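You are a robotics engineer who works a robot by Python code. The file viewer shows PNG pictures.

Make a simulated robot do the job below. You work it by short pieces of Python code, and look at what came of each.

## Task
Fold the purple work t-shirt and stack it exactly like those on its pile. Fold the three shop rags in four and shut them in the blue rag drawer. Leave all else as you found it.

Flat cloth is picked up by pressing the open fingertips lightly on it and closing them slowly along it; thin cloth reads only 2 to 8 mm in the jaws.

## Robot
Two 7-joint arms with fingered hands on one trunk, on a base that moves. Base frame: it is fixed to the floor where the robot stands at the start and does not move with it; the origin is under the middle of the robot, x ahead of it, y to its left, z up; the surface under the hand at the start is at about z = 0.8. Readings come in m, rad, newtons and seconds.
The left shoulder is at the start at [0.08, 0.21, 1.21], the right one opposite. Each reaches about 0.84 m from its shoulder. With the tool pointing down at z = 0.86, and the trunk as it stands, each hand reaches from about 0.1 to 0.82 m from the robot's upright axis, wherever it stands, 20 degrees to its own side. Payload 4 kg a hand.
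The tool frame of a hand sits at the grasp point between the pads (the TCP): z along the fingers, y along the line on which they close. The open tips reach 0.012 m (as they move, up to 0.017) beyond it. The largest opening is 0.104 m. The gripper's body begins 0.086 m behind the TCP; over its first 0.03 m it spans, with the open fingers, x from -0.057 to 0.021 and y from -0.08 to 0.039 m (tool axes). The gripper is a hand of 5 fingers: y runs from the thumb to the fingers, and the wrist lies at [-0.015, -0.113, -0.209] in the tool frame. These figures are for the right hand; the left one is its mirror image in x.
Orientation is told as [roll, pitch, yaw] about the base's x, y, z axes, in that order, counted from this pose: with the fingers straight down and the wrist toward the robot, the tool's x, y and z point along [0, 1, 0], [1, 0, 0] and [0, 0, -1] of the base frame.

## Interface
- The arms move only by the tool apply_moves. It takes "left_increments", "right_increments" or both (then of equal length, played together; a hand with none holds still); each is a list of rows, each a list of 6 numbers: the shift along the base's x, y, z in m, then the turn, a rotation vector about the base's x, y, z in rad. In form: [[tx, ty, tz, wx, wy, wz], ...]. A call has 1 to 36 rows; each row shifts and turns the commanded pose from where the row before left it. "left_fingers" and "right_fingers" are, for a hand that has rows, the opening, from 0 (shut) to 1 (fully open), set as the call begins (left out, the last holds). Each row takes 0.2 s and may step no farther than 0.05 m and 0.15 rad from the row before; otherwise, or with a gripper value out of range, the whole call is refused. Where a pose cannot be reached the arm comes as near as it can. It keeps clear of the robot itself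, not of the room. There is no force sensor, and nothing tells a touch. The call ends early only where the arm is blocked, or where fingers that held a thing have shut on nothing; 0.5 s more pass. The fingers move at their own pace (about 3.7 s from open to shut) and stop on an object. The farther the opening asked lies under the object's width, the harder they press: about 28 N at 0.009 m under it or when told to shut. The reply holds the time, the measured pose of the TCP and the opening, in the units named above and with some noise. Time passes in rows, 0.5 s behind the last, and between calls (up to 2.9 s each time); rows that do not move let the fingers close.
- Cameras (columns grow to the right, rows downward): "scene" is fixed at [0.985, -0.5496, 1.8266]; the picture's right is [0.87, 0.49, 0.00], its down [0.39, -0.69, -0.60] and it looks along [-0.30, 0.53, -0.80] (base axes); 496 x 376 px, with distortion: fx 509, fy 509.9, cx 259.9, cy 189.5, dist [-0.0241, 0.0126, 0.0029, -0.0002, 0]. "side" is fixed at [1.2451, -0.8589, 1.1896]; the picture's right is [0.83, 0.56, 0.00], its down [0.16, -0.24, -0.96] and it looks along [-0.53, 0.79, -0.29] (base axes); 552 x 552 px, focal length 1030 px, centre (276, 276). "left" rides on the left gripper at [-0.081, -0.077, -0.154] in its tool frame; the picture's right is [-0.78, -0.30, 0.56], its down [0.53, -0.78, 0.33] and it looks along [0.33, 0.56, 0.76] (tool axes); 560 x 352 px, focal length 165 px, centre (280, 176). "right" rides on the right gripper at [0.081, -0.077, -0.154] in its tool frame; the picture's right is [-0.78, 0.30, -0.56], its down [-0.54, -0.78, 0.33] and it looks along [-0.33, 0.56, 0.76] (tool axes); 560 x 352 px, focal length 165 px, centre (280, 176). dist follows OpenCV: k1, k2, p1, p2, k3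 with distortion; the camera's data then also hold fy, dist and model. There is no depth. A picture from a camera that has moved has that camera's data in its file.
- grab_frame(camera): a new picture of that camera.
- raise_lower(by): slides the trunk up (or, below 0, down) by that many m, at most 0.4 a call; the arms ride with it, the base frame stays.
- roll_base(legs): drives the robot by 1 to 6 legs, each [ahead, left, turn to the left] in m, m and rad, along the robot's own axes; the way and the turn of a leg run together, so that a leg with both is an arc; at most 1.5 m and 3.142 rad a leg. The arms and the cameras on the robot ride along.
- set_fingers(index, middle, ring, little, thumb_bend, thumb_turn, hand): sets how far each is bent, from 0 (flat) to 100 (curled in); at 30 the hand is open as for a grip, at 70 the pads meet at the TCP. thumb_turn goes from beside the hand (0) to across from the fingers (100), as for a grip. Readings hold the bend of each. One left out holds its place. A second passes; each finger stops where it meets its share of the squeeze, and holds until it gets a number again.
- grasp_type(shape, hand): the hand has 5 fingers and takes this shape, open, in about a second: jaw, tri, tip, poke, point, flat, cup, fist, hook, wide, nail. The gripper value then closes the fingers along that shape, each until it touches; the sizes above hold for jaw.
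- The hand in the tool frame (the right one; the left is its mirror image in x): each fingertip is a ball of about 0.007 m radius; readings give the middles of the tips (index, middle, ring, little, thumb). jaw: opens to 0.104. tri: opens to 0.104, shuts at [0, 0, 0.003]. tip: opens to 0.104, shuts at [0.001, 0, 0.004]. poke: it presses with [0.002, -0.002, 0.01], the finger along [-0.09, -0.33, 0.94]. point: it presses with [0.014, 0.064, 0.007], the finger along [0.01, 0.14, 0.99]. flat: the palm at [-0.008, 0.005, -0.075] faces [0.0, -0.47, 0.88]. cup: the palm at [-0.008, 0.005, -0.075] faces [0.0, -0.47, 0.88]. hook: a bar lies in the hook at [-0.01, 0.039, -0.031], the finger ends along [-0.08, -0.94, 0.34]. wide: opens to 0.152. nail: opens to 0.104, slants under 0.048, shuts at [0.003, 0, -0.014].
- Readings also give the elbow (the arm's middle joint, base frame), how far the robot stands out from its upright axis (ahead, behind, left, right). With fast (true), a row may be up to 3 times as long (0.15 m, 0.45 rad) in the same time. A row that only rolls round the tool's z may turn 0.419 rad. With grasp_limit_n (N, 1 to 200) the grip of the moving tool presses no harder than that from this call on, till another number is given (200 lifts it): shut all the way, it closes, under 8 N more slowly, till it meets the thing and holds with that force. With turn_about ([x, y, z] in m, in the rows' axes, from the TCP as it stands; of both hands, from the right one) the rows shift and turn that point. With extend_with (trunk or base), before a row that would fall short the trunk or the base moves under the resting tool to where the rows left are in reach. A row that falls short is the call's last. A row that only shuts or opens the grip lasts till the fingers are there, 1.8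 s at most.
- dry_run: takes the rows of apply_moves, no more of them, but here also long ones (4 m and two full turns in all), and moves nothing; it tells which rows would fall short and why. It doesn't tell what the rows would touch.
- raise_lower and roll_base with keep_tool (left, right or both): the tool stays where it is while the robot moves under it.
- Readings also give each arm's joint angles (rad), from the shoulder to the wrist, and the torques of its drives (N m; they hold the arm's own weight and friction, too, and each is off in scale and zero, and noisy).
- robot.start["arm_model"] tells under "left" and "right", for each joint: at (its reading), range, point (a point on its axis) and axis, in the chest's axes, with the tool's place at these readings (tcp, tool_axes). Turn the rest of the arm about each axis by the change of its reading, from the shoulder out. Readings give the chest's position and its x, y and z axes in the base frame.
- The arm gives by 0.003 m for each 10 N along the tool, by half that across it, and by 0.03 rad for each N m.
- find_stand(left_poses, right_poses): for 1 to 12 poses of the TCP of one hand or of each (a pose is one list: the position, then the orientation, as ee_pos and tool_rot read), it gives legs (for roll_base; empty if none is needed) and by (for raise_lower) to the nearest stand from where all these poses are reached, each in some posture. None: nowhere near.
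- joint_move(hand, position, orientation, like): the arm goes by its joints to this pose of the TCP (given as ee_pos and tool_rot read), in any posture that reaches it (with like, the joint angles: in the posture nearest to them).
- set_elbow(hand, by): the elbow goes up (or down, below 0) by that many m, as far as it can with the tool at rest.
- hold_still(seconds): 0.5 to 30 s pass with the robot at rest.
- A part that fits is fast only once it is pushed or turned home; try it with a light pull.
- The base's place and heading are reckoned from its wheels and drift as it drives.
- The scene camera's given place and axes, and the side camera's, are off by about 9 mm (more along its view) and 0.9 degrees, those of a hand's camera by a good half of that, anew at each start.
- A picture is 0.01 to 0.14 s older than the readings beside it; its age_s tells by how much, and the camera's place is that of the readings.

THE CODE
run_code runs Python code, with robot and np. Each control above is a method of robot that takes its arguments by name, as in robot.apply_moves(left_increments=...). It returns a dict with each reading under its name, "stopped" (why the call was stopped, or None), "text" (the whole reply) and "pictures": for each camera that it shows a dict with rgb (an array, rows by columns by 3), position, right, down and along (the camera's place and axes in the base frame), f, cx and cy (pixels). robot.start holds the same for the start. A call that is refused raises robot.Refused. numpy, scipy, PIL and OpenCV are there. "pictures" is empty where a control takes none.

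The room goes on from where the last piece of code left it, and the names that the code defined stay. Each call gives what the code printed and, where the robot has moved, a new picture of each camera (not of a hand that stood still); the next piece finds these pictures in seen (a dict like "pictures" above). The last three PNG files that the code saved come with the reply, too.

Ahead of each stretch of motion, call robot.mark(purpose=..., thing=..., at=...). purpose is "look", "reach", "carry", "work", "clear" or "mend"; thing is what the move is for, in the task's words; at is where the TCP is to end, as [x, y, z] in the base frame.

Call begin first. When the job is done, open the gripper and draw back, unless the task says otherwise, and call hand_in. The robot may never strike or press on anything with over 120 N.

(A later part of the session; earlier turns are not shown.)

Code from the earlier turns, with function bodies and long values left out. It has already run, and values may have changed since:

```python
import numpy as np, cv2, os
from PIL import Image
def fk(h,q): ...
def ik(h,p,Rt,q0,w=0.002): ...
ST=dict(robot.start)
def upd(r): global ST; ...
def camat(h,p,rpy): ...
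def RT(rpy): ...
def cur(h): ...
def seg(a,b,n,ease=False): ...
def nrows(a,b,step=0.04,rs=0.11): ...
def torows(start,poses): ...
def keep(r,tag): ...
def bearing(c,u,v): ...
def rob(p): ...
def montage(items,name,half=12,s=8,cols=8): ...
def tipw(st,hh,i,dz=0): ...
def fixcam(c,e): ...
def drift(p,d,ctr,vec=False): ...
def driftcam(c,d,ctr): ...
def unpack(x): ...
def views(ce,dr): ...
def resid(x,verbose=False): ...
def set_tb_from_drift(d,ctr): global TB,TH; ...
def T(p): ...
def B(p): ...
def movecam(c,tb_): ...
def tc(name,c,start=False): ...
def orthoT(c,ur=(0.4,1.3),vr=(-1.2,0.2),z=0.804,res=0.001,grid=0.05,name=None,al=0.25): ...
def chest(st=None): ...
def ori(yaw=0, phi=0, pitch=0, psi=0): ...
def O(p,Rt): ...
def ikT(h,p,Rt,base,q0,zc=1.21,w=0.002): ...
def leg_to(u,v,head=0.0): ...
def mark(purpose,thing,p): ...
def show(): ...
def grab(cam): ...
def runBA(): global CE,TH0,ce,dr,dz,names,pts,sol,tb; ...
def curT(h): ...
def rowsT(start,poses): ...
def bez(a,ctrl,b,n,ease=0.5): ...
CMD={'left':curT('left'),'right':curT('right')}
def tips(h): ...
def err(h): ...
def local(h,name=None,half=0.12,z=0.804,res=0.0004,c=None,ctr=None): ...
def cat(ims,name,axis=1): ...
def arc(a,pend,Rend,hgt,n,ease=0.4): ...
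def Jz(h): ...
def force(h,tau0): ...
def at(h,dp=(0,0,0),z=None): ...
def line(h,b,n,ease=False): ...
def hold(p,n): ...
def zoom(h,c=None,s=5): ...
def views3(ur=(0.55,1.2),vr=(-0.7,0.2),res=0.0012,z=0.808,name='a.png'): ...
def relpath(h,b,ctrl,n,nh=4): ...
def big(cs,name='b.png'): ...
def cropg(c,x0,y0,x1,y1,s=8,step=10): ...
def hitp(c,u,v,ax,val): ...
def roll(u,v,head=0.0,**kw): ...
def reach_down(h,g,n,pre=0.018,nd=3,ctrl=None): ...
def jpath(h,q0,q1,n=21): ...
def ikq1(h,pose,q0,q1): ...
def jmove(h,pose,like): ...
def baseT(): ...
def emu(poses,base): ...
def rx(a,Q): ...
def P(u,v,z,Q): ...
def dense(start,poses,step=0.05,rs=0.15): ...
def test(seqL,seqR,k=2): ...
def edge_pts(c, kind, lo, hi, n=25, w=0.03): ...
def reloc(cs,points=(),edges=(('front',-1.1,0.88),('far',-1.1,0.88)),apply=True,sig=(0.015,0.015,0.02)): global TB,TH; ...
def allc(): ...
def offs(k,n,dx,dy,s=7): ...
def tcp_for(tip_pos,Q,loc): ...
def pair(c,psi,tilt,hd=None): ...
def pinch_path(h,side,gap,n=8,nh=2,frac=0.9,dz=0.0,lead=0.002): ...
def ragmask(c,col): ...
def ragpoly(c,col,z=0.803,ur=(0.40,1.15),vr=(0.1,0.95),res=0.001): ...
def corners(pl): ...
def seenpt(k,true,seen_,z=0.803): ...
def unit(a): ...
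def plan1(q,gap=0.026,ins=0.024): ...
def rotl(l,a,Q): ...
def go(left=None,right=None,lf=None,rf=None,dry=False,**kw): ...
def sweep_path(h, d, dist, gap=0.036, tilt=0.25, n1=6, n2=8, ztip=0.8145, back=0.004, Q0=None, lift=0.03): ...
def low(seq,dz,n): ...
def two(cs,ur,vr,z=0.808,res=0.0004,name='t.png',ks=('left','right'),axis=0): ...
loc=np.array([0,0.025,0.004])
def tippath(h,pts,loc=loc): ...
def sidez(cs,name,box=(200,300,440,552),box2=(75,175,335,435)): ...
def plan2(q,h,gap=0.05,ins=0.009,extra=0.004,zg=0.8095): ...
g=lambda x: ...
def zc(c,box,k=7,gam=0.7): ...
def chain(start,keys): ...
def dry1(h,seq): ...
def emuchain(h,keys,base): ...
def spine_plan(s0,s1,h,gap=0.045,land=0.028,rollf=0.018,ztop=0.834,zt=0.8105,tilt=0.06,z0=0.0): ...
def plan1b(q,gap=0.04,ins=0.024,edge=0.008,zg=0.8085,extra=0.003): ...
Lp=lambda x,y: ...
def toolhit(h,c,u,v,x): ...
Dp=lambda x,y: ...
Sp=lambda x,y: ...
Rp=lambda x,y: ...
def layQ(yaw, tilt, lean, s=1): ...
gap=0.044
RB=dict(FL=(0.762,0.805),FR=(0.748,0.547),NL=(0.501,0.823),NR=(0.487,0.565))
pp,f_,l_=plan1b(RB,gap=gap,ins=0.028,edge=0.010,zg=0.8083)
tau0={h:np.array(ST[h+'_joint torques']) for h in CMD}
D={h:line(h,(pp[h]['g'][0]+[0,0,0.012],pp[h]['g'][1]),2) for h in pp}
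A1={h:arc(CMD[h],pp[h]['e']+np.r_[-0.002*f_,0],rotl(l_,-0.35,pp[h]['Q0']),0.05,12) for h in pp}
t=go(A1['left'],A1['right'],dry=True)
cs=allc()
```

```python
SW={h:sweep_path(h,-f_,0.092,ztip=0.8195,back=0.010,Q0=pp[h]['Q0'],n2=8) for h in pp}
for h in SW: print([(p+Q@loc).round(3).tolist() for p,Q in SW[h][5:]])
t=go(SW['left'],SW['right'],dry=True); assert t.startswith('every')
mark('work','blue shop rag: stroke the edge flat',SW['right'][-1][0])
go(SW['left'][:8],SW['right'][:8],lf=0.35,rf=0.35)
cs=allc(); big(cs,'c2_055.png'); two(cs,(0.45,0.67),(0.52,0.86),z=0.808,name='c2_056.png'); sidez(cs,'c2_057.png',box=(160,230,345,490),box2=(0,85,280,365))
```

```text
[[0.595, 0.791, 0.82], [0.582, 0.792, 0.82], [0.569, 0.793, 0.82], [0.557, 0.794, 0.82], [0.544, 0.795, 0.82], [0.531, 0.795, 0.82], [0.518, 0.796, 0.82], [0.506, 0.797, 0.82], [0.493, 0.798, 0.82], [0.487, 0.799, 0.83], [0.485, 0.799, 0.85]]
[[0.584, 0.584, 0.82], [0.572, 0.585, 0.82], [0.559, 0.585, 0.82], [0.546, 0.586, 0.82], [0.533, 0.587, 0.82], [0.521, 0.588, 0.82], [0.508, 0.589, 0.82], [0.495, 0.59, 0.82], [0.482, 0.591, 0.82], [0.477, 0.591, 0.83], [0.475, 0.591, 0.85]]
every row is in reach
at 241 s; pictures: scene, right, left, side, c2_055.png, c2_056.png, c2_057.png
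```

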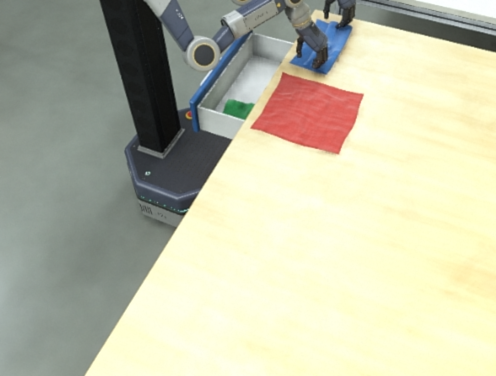

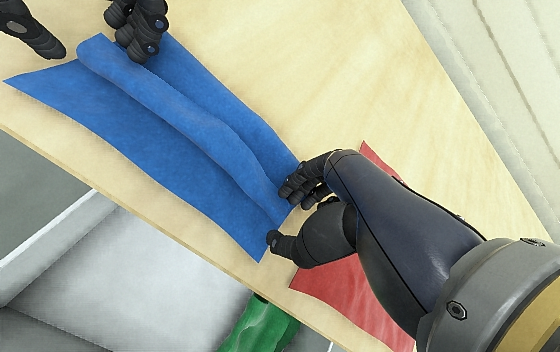

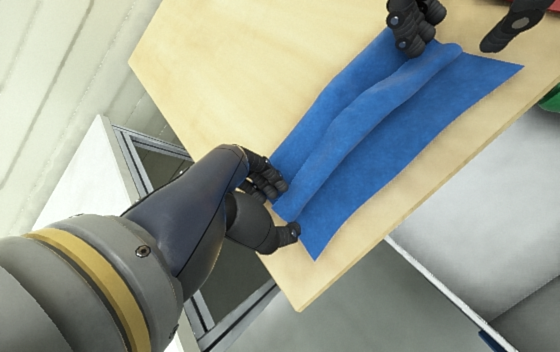

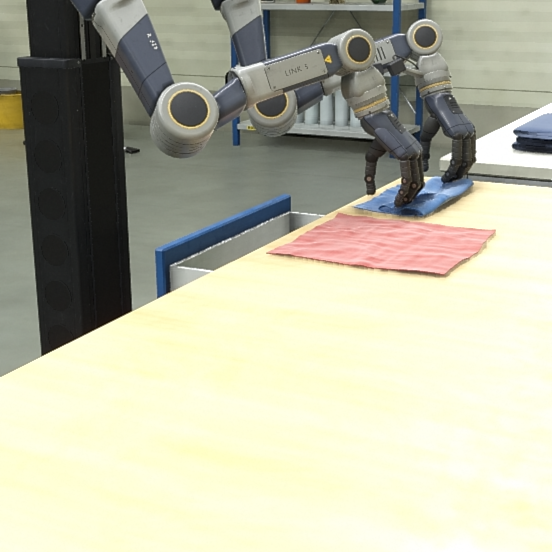

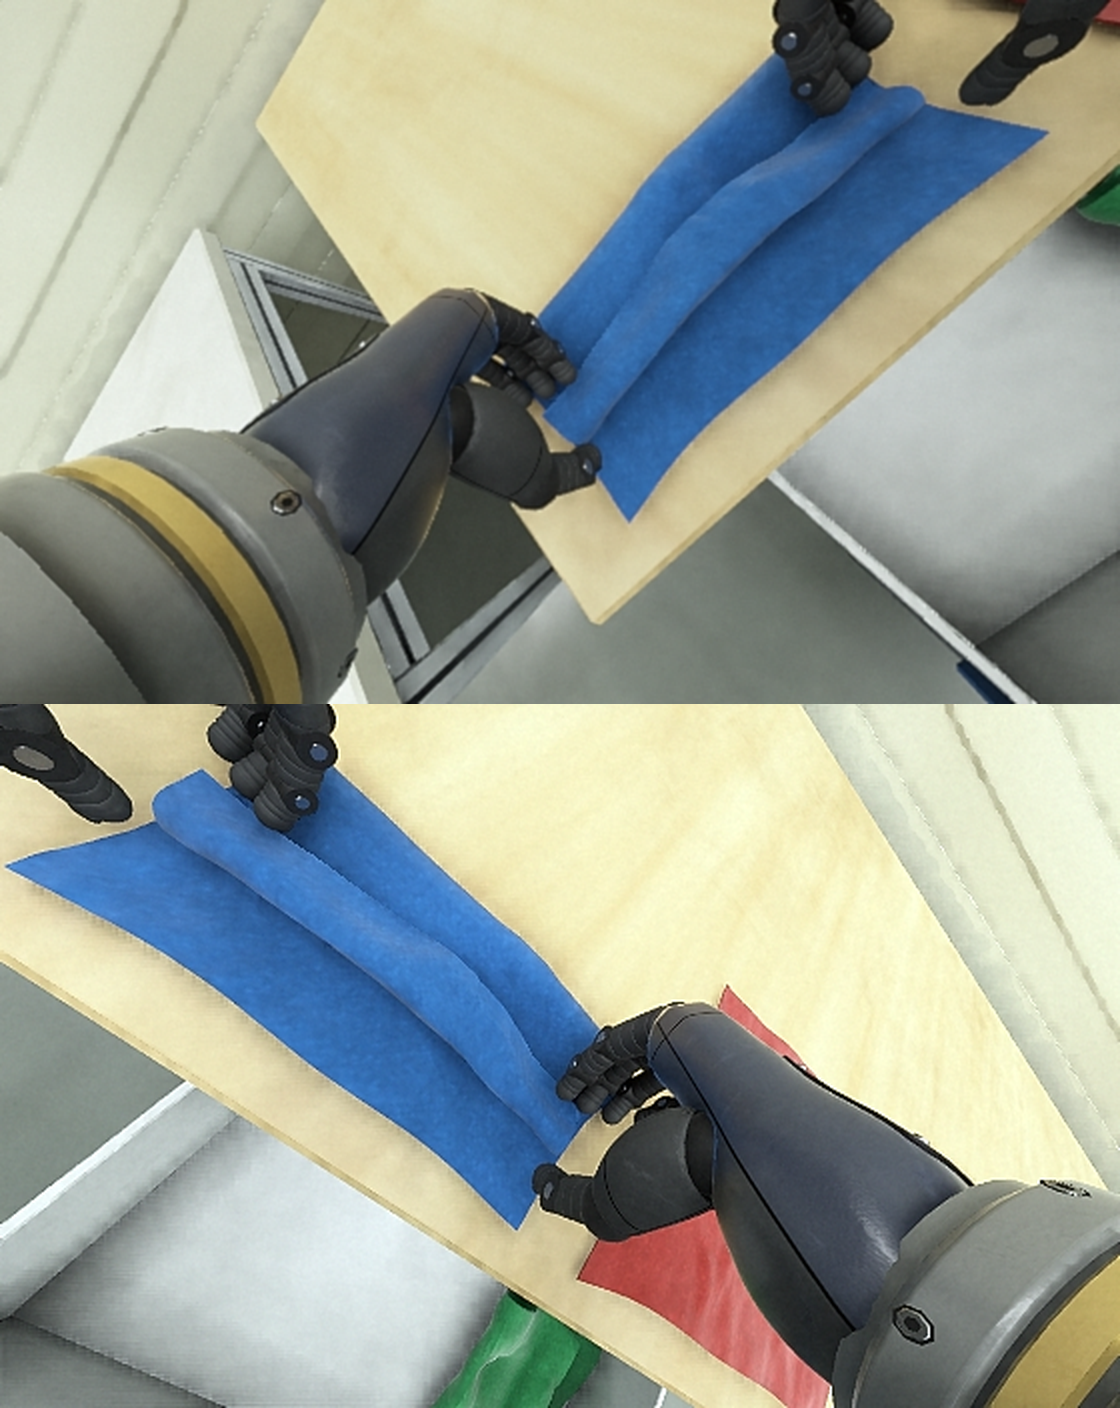

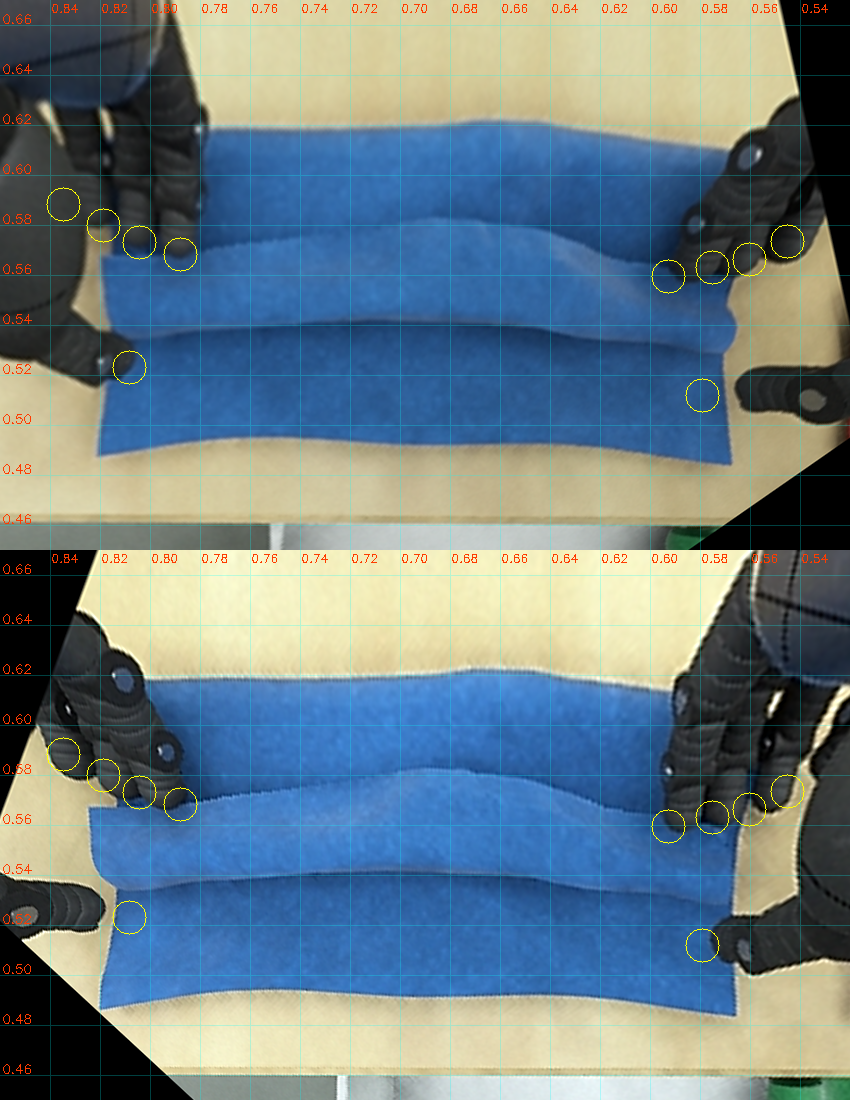

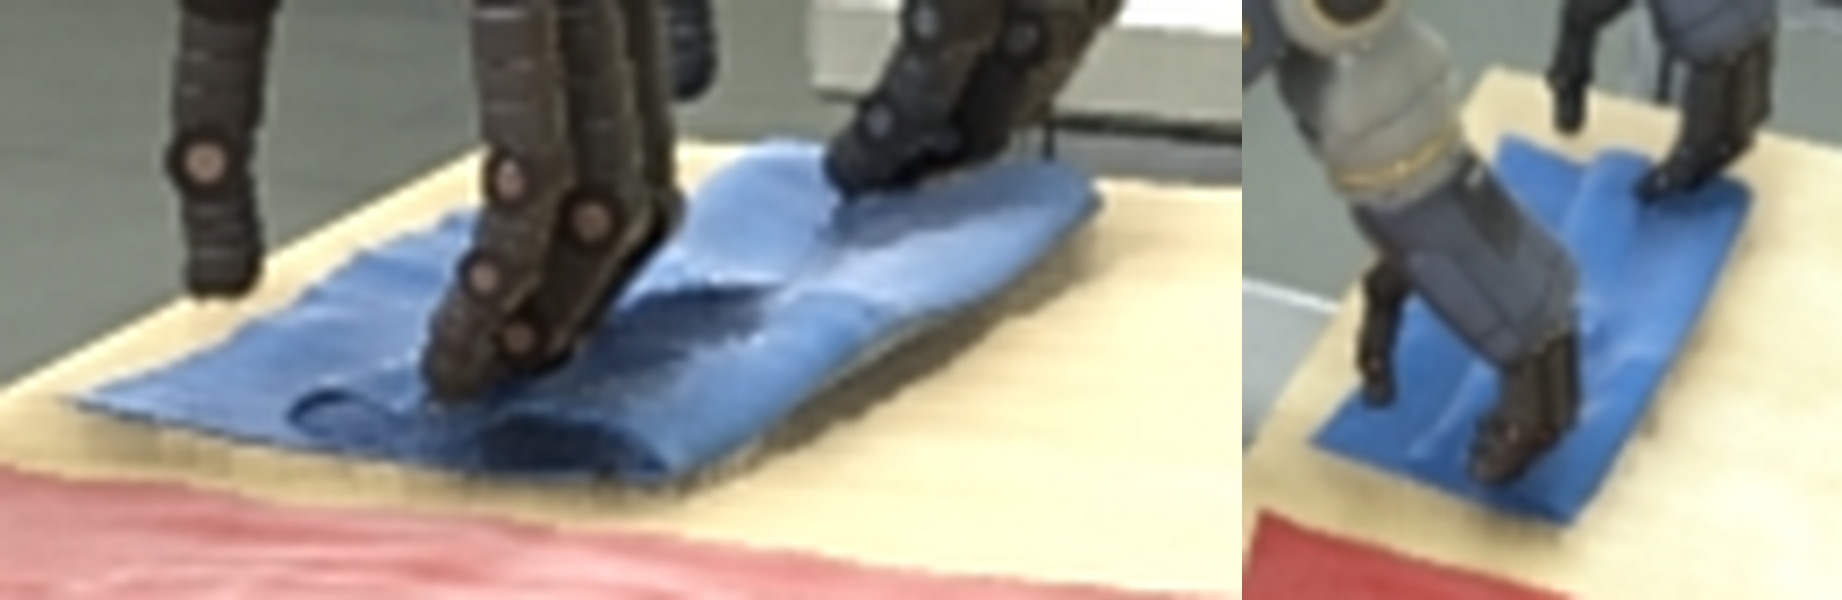

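```python
def tp_(h,uz,v0):
    Q=CMD[h][1]; u0=uz[0][0]; return [(np.array([u,v0+(u0-u)*0.068,z])-Q@loc,Q) for u,z in uz]
uzR=[(0.569,0.817),(0.573,0.812),(0.563,0.8105),(0.550,0.811),(0.537,0.813),(0.524,0.815),(0.511,0.815),(0.498,0.814),(0.486,0.813),(0.480,0.824),(0.478,0.845)]
uzL=[(0.574,0.817),(0.575,0.813),(0.565,0.8125),(0.552,0.813),(0.539,0.8145),(0.526,0.816),(0.513,0.8155),(0.500,0.814),(0.488,0.813),(0.482,0.824),(0.480,0.845)]
L_,R_=tp_('left',uzL,0.790),tp_('right',uzR,0.586)
t=go(L_,R_,dry=True); assert t.startswith('every')
go(L_,R_); show()
cs=allc(); two(cs,(0.45,0.67),(0.52,0.86),z=0.806,name='c2_058.png'); sidez(cs,'c2_059.png',box=(160,230,345,490),box2=(0,85,280,365))
```

```text
every row is in reach
t 244.2 stopped None base [0.055 0.532] -0.014 chest z 1.2089
left [0.4588 0.8041 0.8543] rot [-0.059  0.246 -0.299] gap 0.0371 elb [0.21 0.7  0.92] 
   q [-0.377, 0.321, 0.895, 1.899, 0.075, -1.854, -0.752] tau [0.23, 3.85, -1.07, 5.48, 0.61, 0.48, -0.06]
right [0.4562 0.589  0.8543] rot [0.054 0.244 0.159] gap 0.0369 elb [0.29 0.31 0.96] 
   q [-0.012, 0.597, -0.991, 1.658, 0.23, -1.679, 0.908] tau [0.17, 6.02, 2.85, 4.16, -0.31, 0.51, 0.07]
at 244 s; pictures: scene, right, left, side, c2_058.png, c2_059.png
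```

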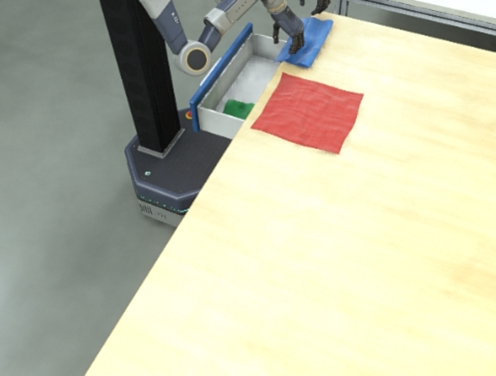

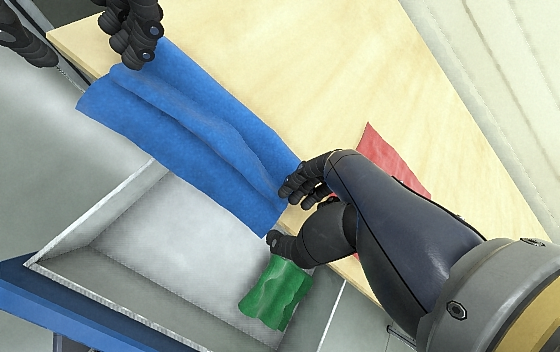

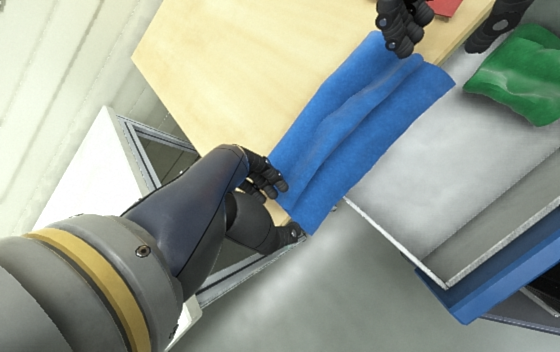

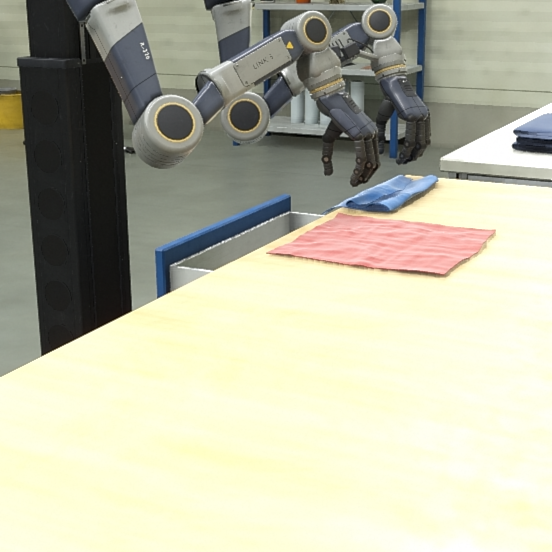

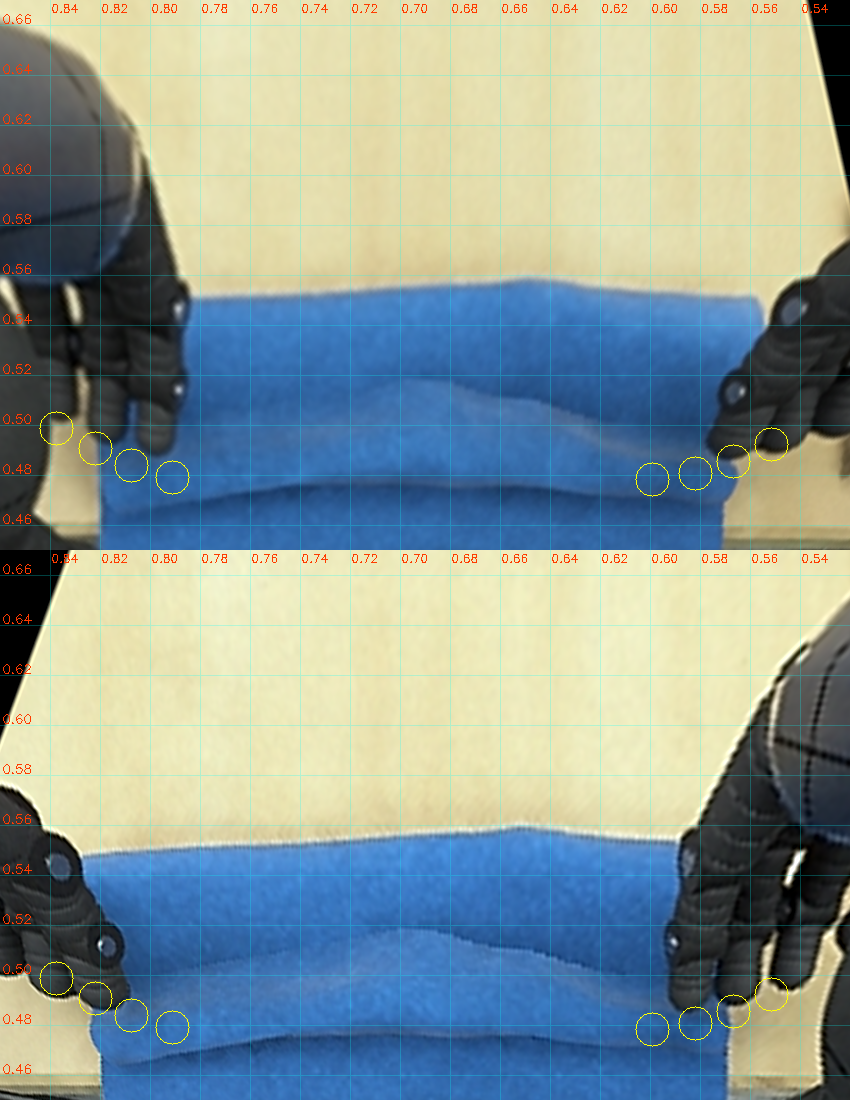

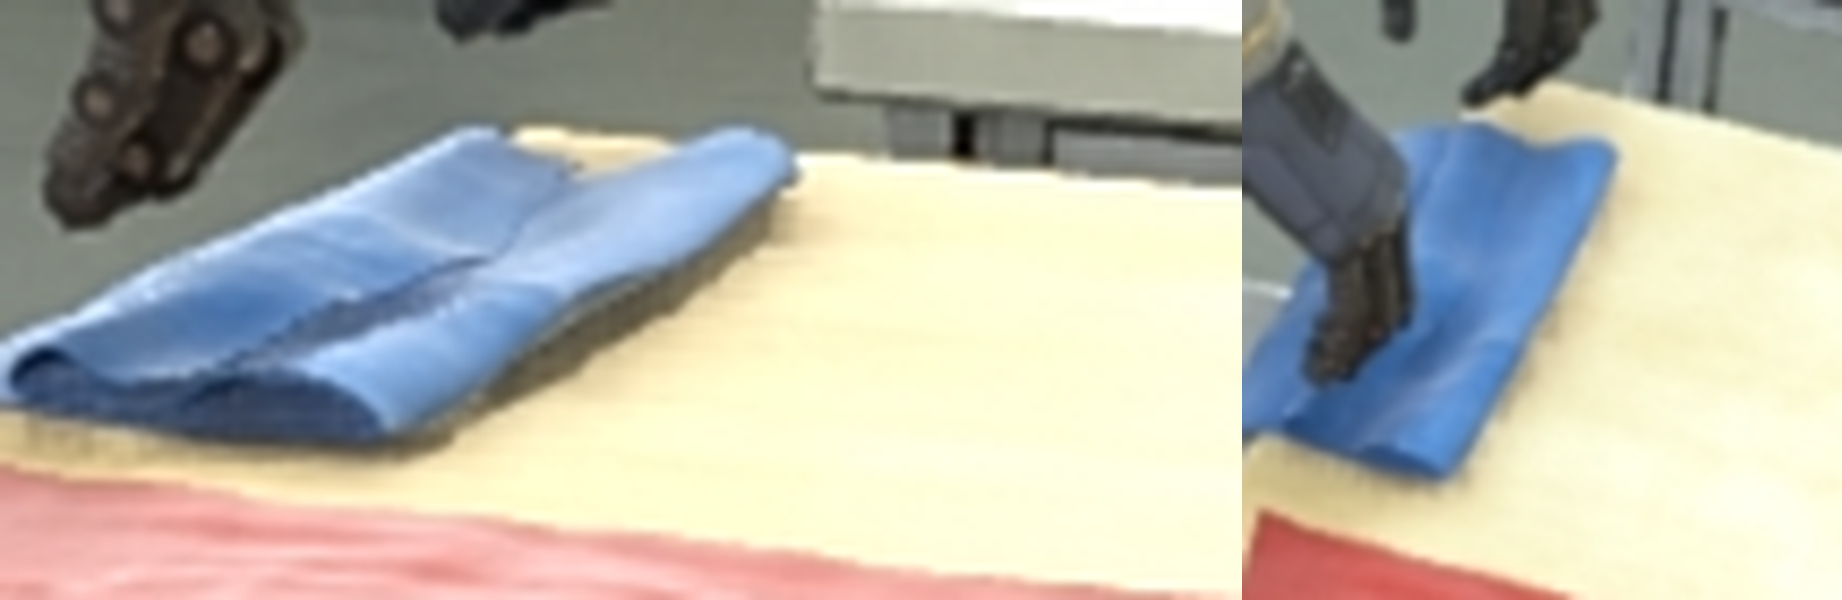

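```python
two(cs,(0.39,0.59),(0.53,0.86),z=0.808,name='c2_060.png',res=0.00035)
Image.fromarray(orthoT(cs['right'],(0.26,0.47),(0.32,0.56),z=0.65,res=0.0003,grid=0.02)).save('c2_061.png')
```

```text
at 244 s; pictures: c2_060.png, c2_061.png
```

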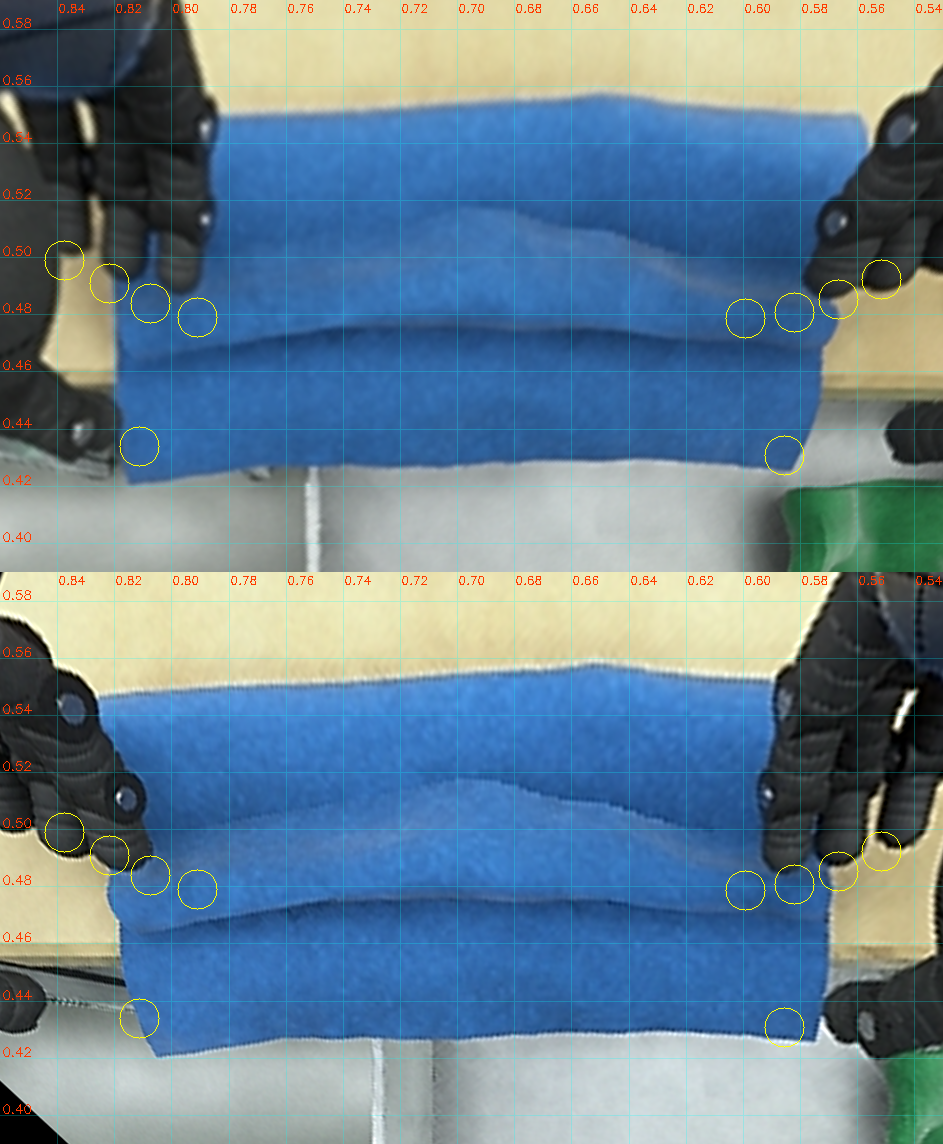

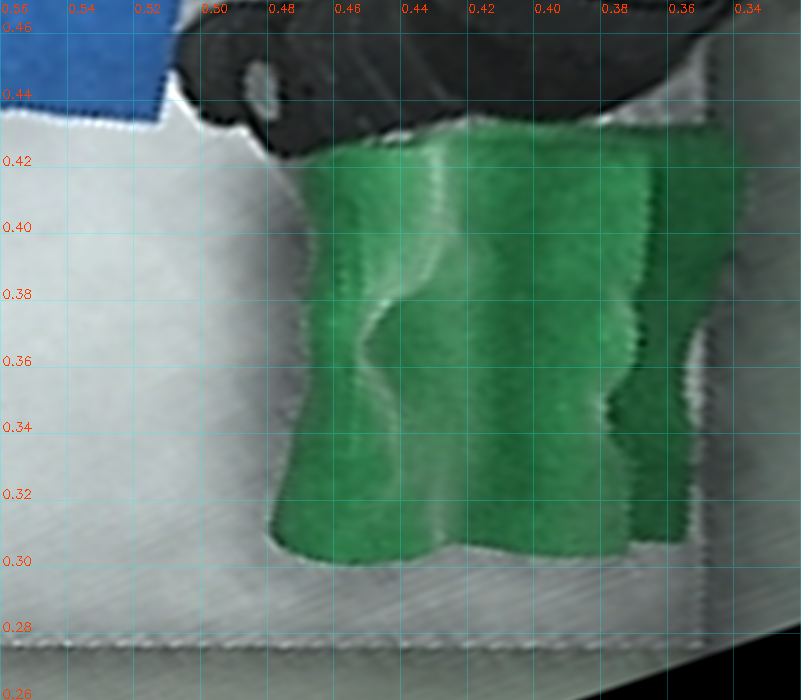

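```python
def pin_pose(h,F,g,tilt,yaw):
    Q0=ori(yaw); yy=Q0[:2,1]; Q=rotl(np.array([-yy[1],yy[0]]),tilt,Q0); return (np.array(F,float)-Q@np.array([0,g/2+0.007,0.004]),Q)
yw={'left':-0.21,'right':0.19}; F0={'left':np.array([0.5355,0.778,0.8065]),'right':np.array([0.537,0.598,0.8065])}
G0={h:pin_pose(h,F0[h],0.014,0.02,yw[h]) for h in F0}
App={}
for h in F0:
    top=(G0[h][0]+[0,0,0.018],G0[h][1]); App[h]=bez(CMD[h],[G0[h][0]+[-0.005,0,0.055]],top,5,0.2)+seg(top,G0[h],3)
OP={h:[pin_pose(h,F0[h]+[0.0056*i,0,0],0.014+0.0056*i,0.02+0.02*min(1,max(0,(i-5)/4)),yw[h]) for i in range(1,17)] for h in F0}
t=go(App['left']+OP['left'],App['right']+OP['right'],dry=True); assert t.startswith('every')
mark('mend','blue shop rag: pin it at the fold',G0['right'][0])
tau0={h:np.array(ST[h+'_joint torques']) for h in CMD}
go(App['left'],App['right'],lf=0.014/0.104,rf=0.014/0.104)
for h in F0: print(h,err(h),tips(h).round(4))
cs=allc(); two(cs,(0.40,0.60),(0.53,0.86),z=0.806,name='c2_062.png',res=0.00035)
```

```text
every row is in reach
left (array([2.2, 0.4, 2.2]), array([-0.002, -0.008, -0.002])) [[0.5355 0.7731 0.8098]
 [0.539  0.7884 0.8084]
 [0.5451 0.8053 0.8123]
 [0.5503 0.8194 0.8246]
 [0.5093 0.7846 0.8103]]
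right (array([1.7, 0.3, 2. ]), array([ 0.   , -0.001,  0.006])) [[0.5367 0.604  0.8099]
 [0.5406 0.5872 0.8098]
 [0.5439 0.5717 0.8121]
 [0.5501 0.5569 0.8243]
 [0.5101 0.5925 0.8097]]
at 246 s; pictures: scene, right, left, side, c2_062.png
```

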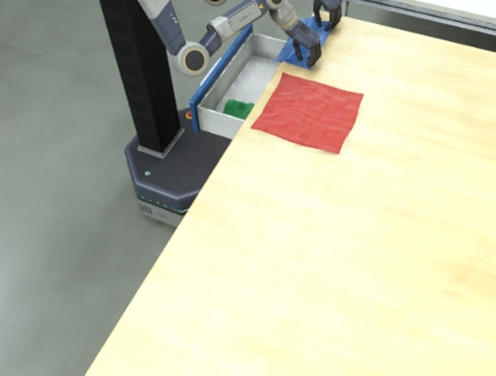

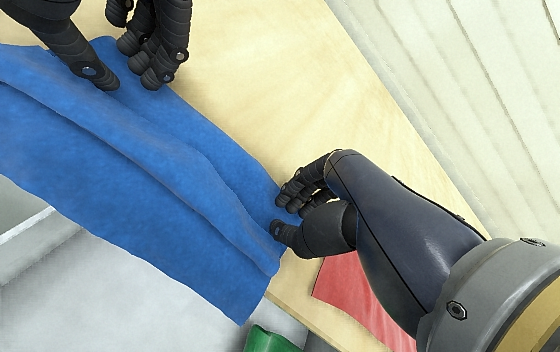

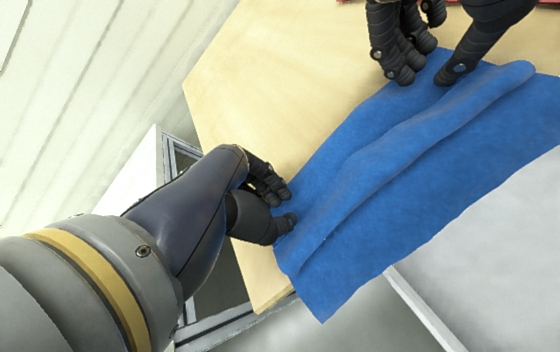

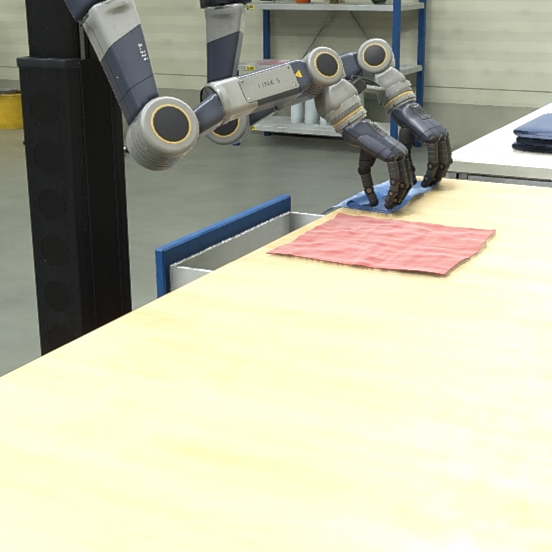

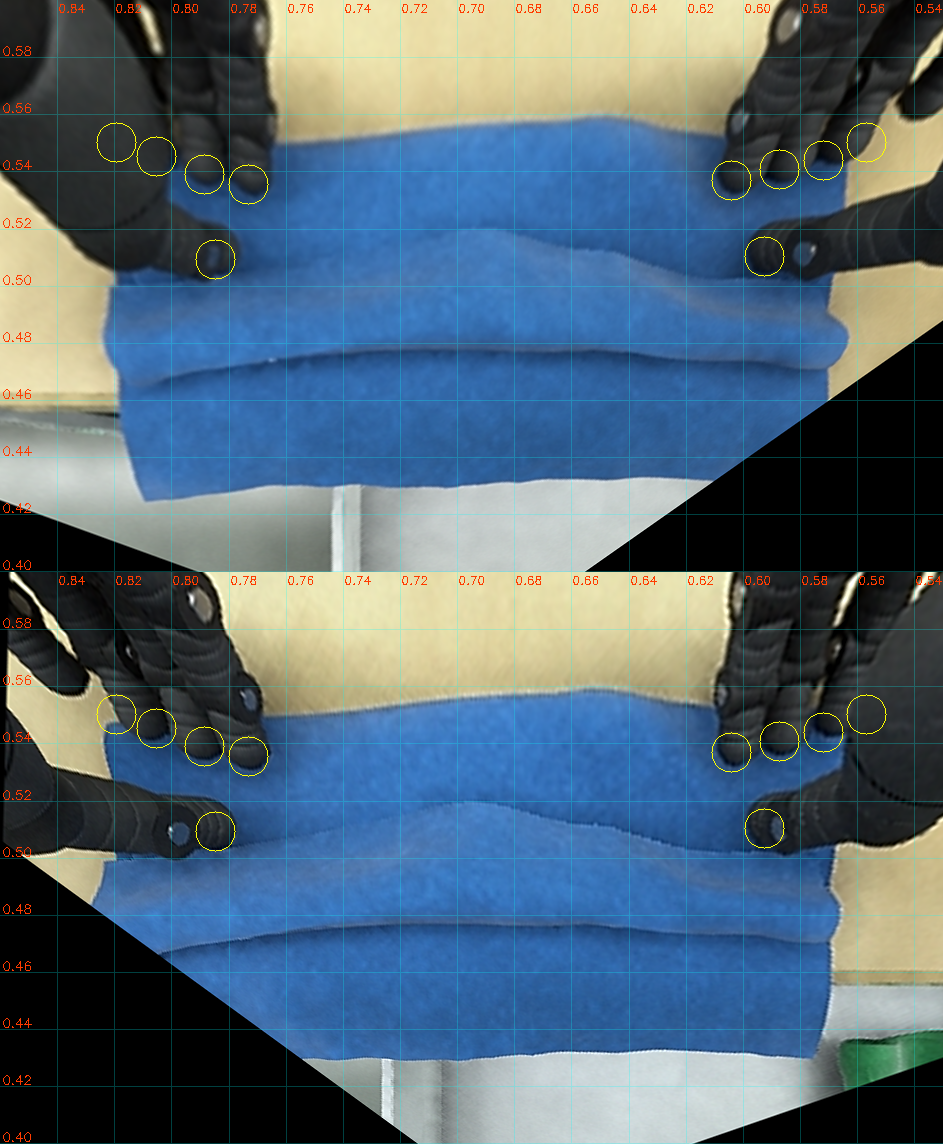

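```python
def tl(i):
    g=0.014+0.0056*i; return (0.0015+0.003*min(1,max(0,(i-6)/4)))/(g+0.014)
OP={h:[pin_pose(h,F0[h]+[0.0056*i,0,-0.0008],0.014+0.0056*i,tl(i),yw[h]) for i in range(1,17)] for h in F0}
mark('mend','blue shop rag: draw it back and turn the strip over',OP['right'][-1][0])
go(OP['left'],OP['right'],lf=1.0,rf=1.0); show()
for h in F0: print(h,err(h),tips(h).round(4))
cs=allc(); two(cs,(0.45,0.67),(0.53,0.86),z=0.806,name='c2_063.png',res=0.00035); sidez(cs,'c2_064.png',box=(160,230,345,490),box2=(0,85,280,365))
```

```text
t 250.0 stopped None base [0.055 0.532] -0.014 chest z 1.2089
left [0.5705 0.7909 0.8139] rot [ 0.003  0.024 -0.209] gap 0.0969 elb [0.22 0.69 0.93] 
   q [-0.424, 0.386, 0.894, 1.611, 0.089, -1.365, -0.698] tau [0.14, 3.72, -1.19, 3.89, -0.1, 0.14, -0.03]
right [0.5712 0.5878 0.8141] rot [-0.003  0.03   0.193] gap 0.1011 elb [0.31 0.3  0.97] 
   q [-0.007, 0.681, -1.011, 1.328, 0.126, -1.274, 0.815] tau [0.05, 6.08, 2.43, 3.28, -0.11, 0.25, 0.11]
left (array([2.7, 0.7, 2. ]), array([-0.   , -0.015,  0.001])) [[0.6254 0.7739 0.8091]
 [0.6316 0.7894 0.8086]
 [0.6346 0.8046 0.8119]
 [0.6345 0.8214 0.8304]
 [0.5124 0.8031 0.8146]]
right (array([2.1, 0.9, 2.2]), array([-0.001, -0.009,  0.003])) [[0.6267 0.6039 0.8107]
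 [0.6319 0.5876 0.8088]
 [0.6346 0.5715 0.8123]
 [0.6358 0.5574 0.8321]
 [0.5125 0.5765 0.815 ]]
at 250 s; pictures: scene, right, left, side, c2_063.png, c2_064.png
```

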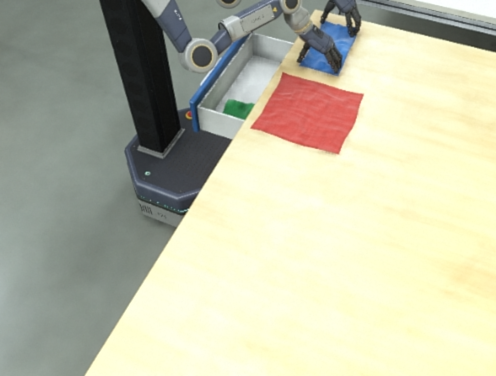

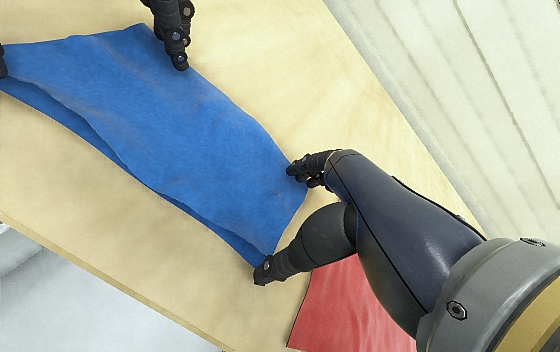

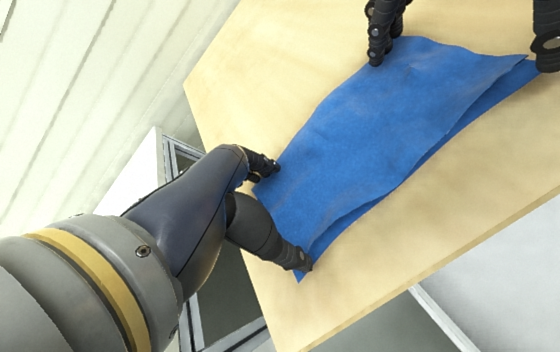

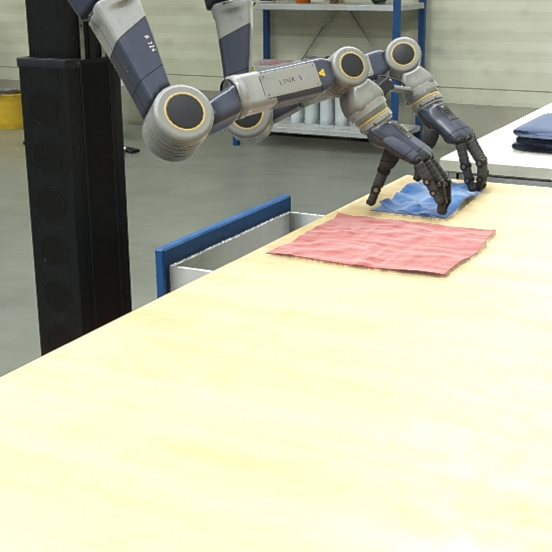

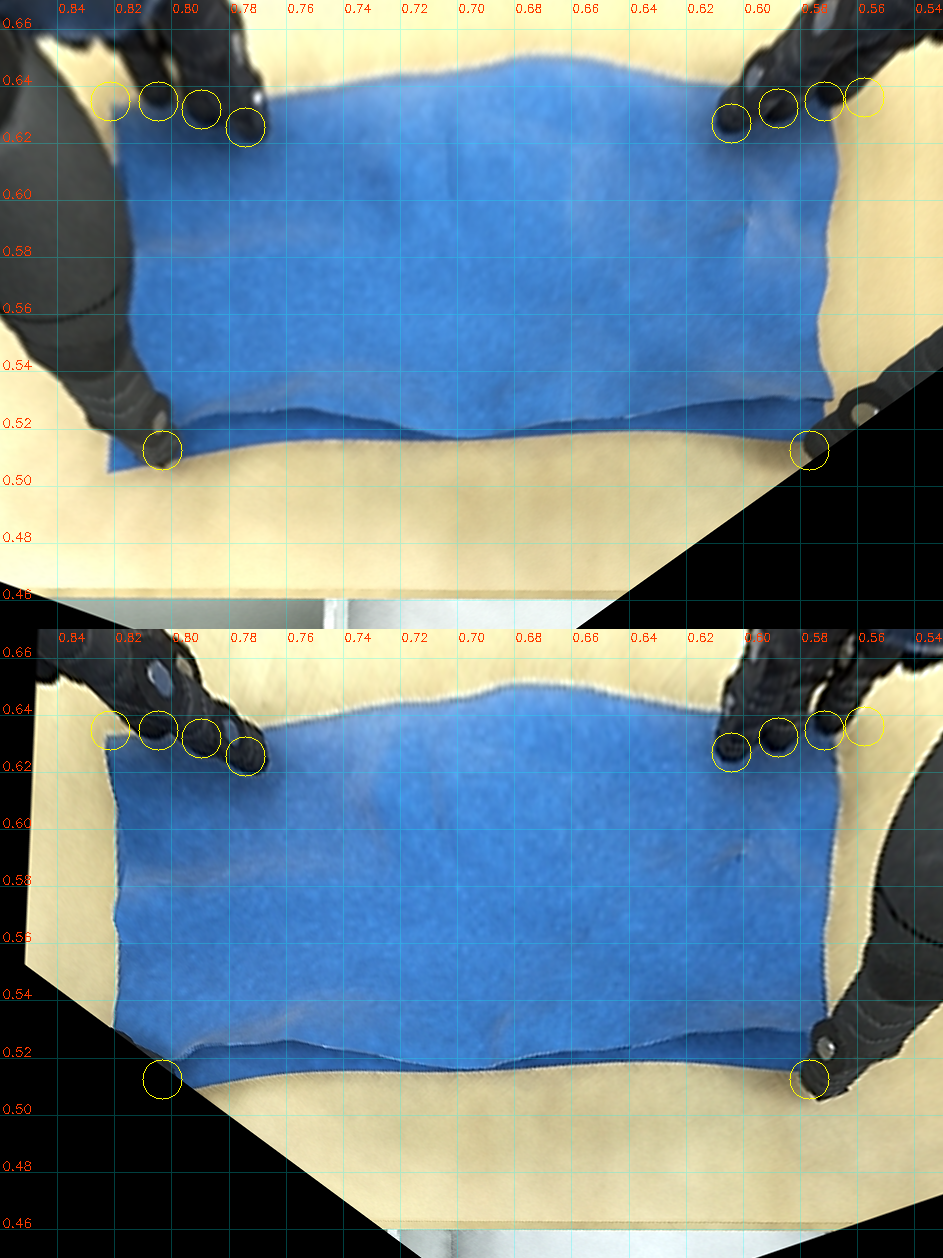

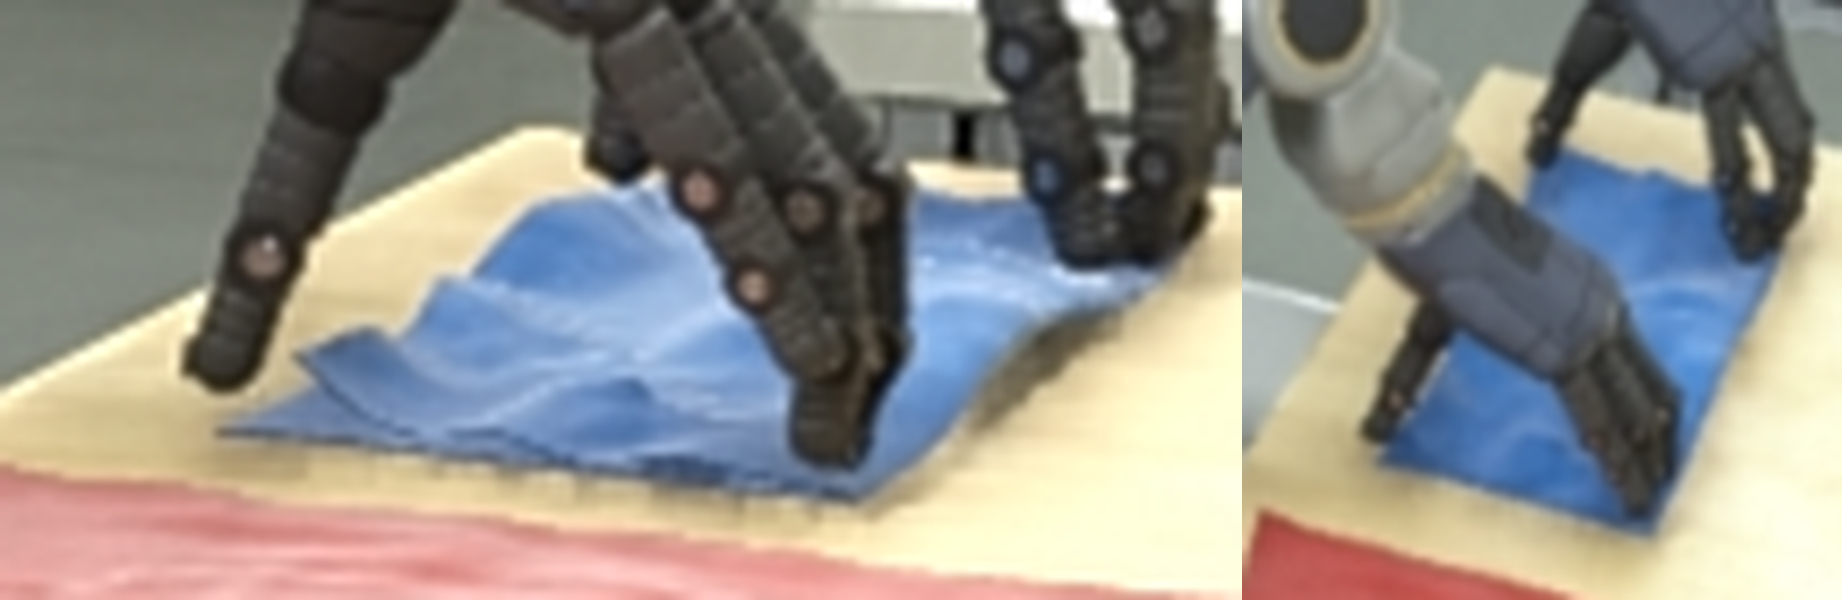

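```python
gap=0.044
GB=dict(FL=(0.634,0.822),FR=(0.641,0.568),NL=(0.507,0.822),NR=(0.516,0.571))
p2=plan2(GB,'left',gap=gap,ins=0.011,zg=0.8098,extra=0.024); print(p2['g'][0],p2['e'],p2['y'])
top=(p2['g'][0]+[0,0,0.035],p2['g'][1])
c0=CMD['left']; up=(c0[0]+[0,0,0.015],c0[1])
L_=[up]+bez(up,[c0[0]+[0.0,-0.01,0.08],top[0]+[0,0.03,0.04]],top,12,0.3)
c1=CMD['right']; upl=(c1[0]+[0,0,0.015],c1[1]); park=P(0.60,0.33,0.90,ori(0.25))
R_=[upl]+bez(upl,[c1[0]+[0,-0.02,0.08]],park,10,0.3)+hold(park,2)
t=go(L_,R_,dry=True); assert t.startswith('every')
pin=(p2['g'][0]-np.r_[p2['y'],0]*0.02,p2['g'][1]); Ar=arc(pin,p2['e'],rotl(p2['l'],-0.35,p2['Q0']),0.05,8)
sw=(np.r_[p2['b']-p2['y']*0.03,0.824],rotl(p2['l'],0.25,p2['Q0']))
r_=dry1('left',L_+seg(top,p2['g'],2)+[pin]+Ar+seg(Ar[-1],sw,6)); print(r_)
```

```text
[0.57723331 0.60947994 0.8098    ] [0.57217837 0.76902658 0.826     ] [ 0.03166728 -0.99949847]
every row is in reach
every row is in reach
at 252 s; pictures: scene, side
```

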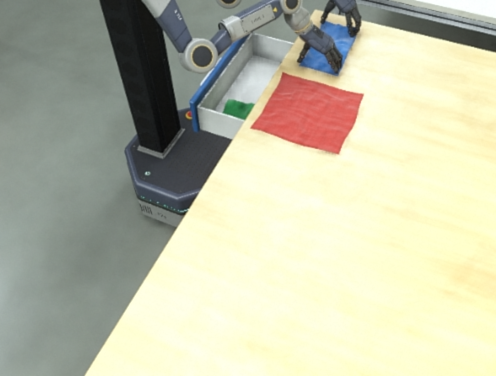

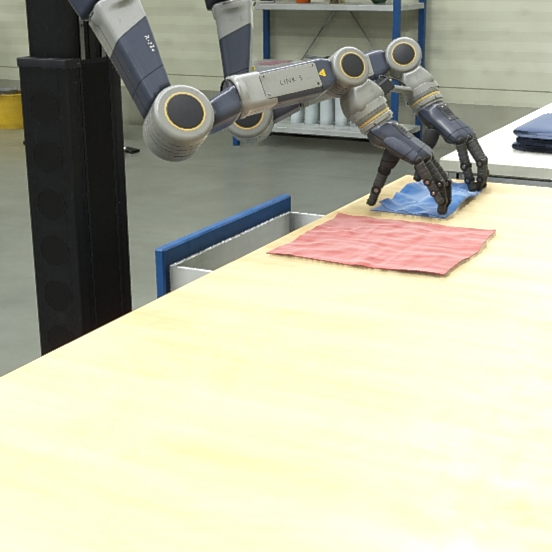

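```python
mark('reach','blue shop rag: right end, for the second fold',p2['g'][0])
go(L_,R_,lf=gap/0.104,rf=gap/0.104); show()
cs=allc(); two(cs,(0.47,0.69),(0.53,0.86),z=0.804,name='c2_065.png',res=0.0004); sidez(cs,'c2_066.png',box=(160,230,345,490),box2=(0,85,280,365))
```

```text
t 255.6 stopped None base [0.055 0.532] -0.014 chest z 1.2086
left [0.5787 0.6089 0.8434] rot [ 0.    -0.016 -1.54 ] gap 0.0428 elb [0.3  0.67 0.97] 
   q [-0.347, 0.714, 0.581, 1.171, 0.302, -1.829, -1.559] tau [0.2, 8.17, -1.08, 5.97, 1.19, -0.13, -0.05]
right [0.6015 0.3301 0.8994] rot [0.002 0.003 0.247] gap 0.0439 elb [0.25 0.2  0.96] 
   q [0.714, 0.651, -0.892, 1.651, 0.51, -1.386, 0.066] tau [-0.07, 6.78, 3.43, 4.43, -0.01, 0.81, 0.13]
at 256 s; pictures: scene, right, left, side, c2_065.png, c2_066.png
```

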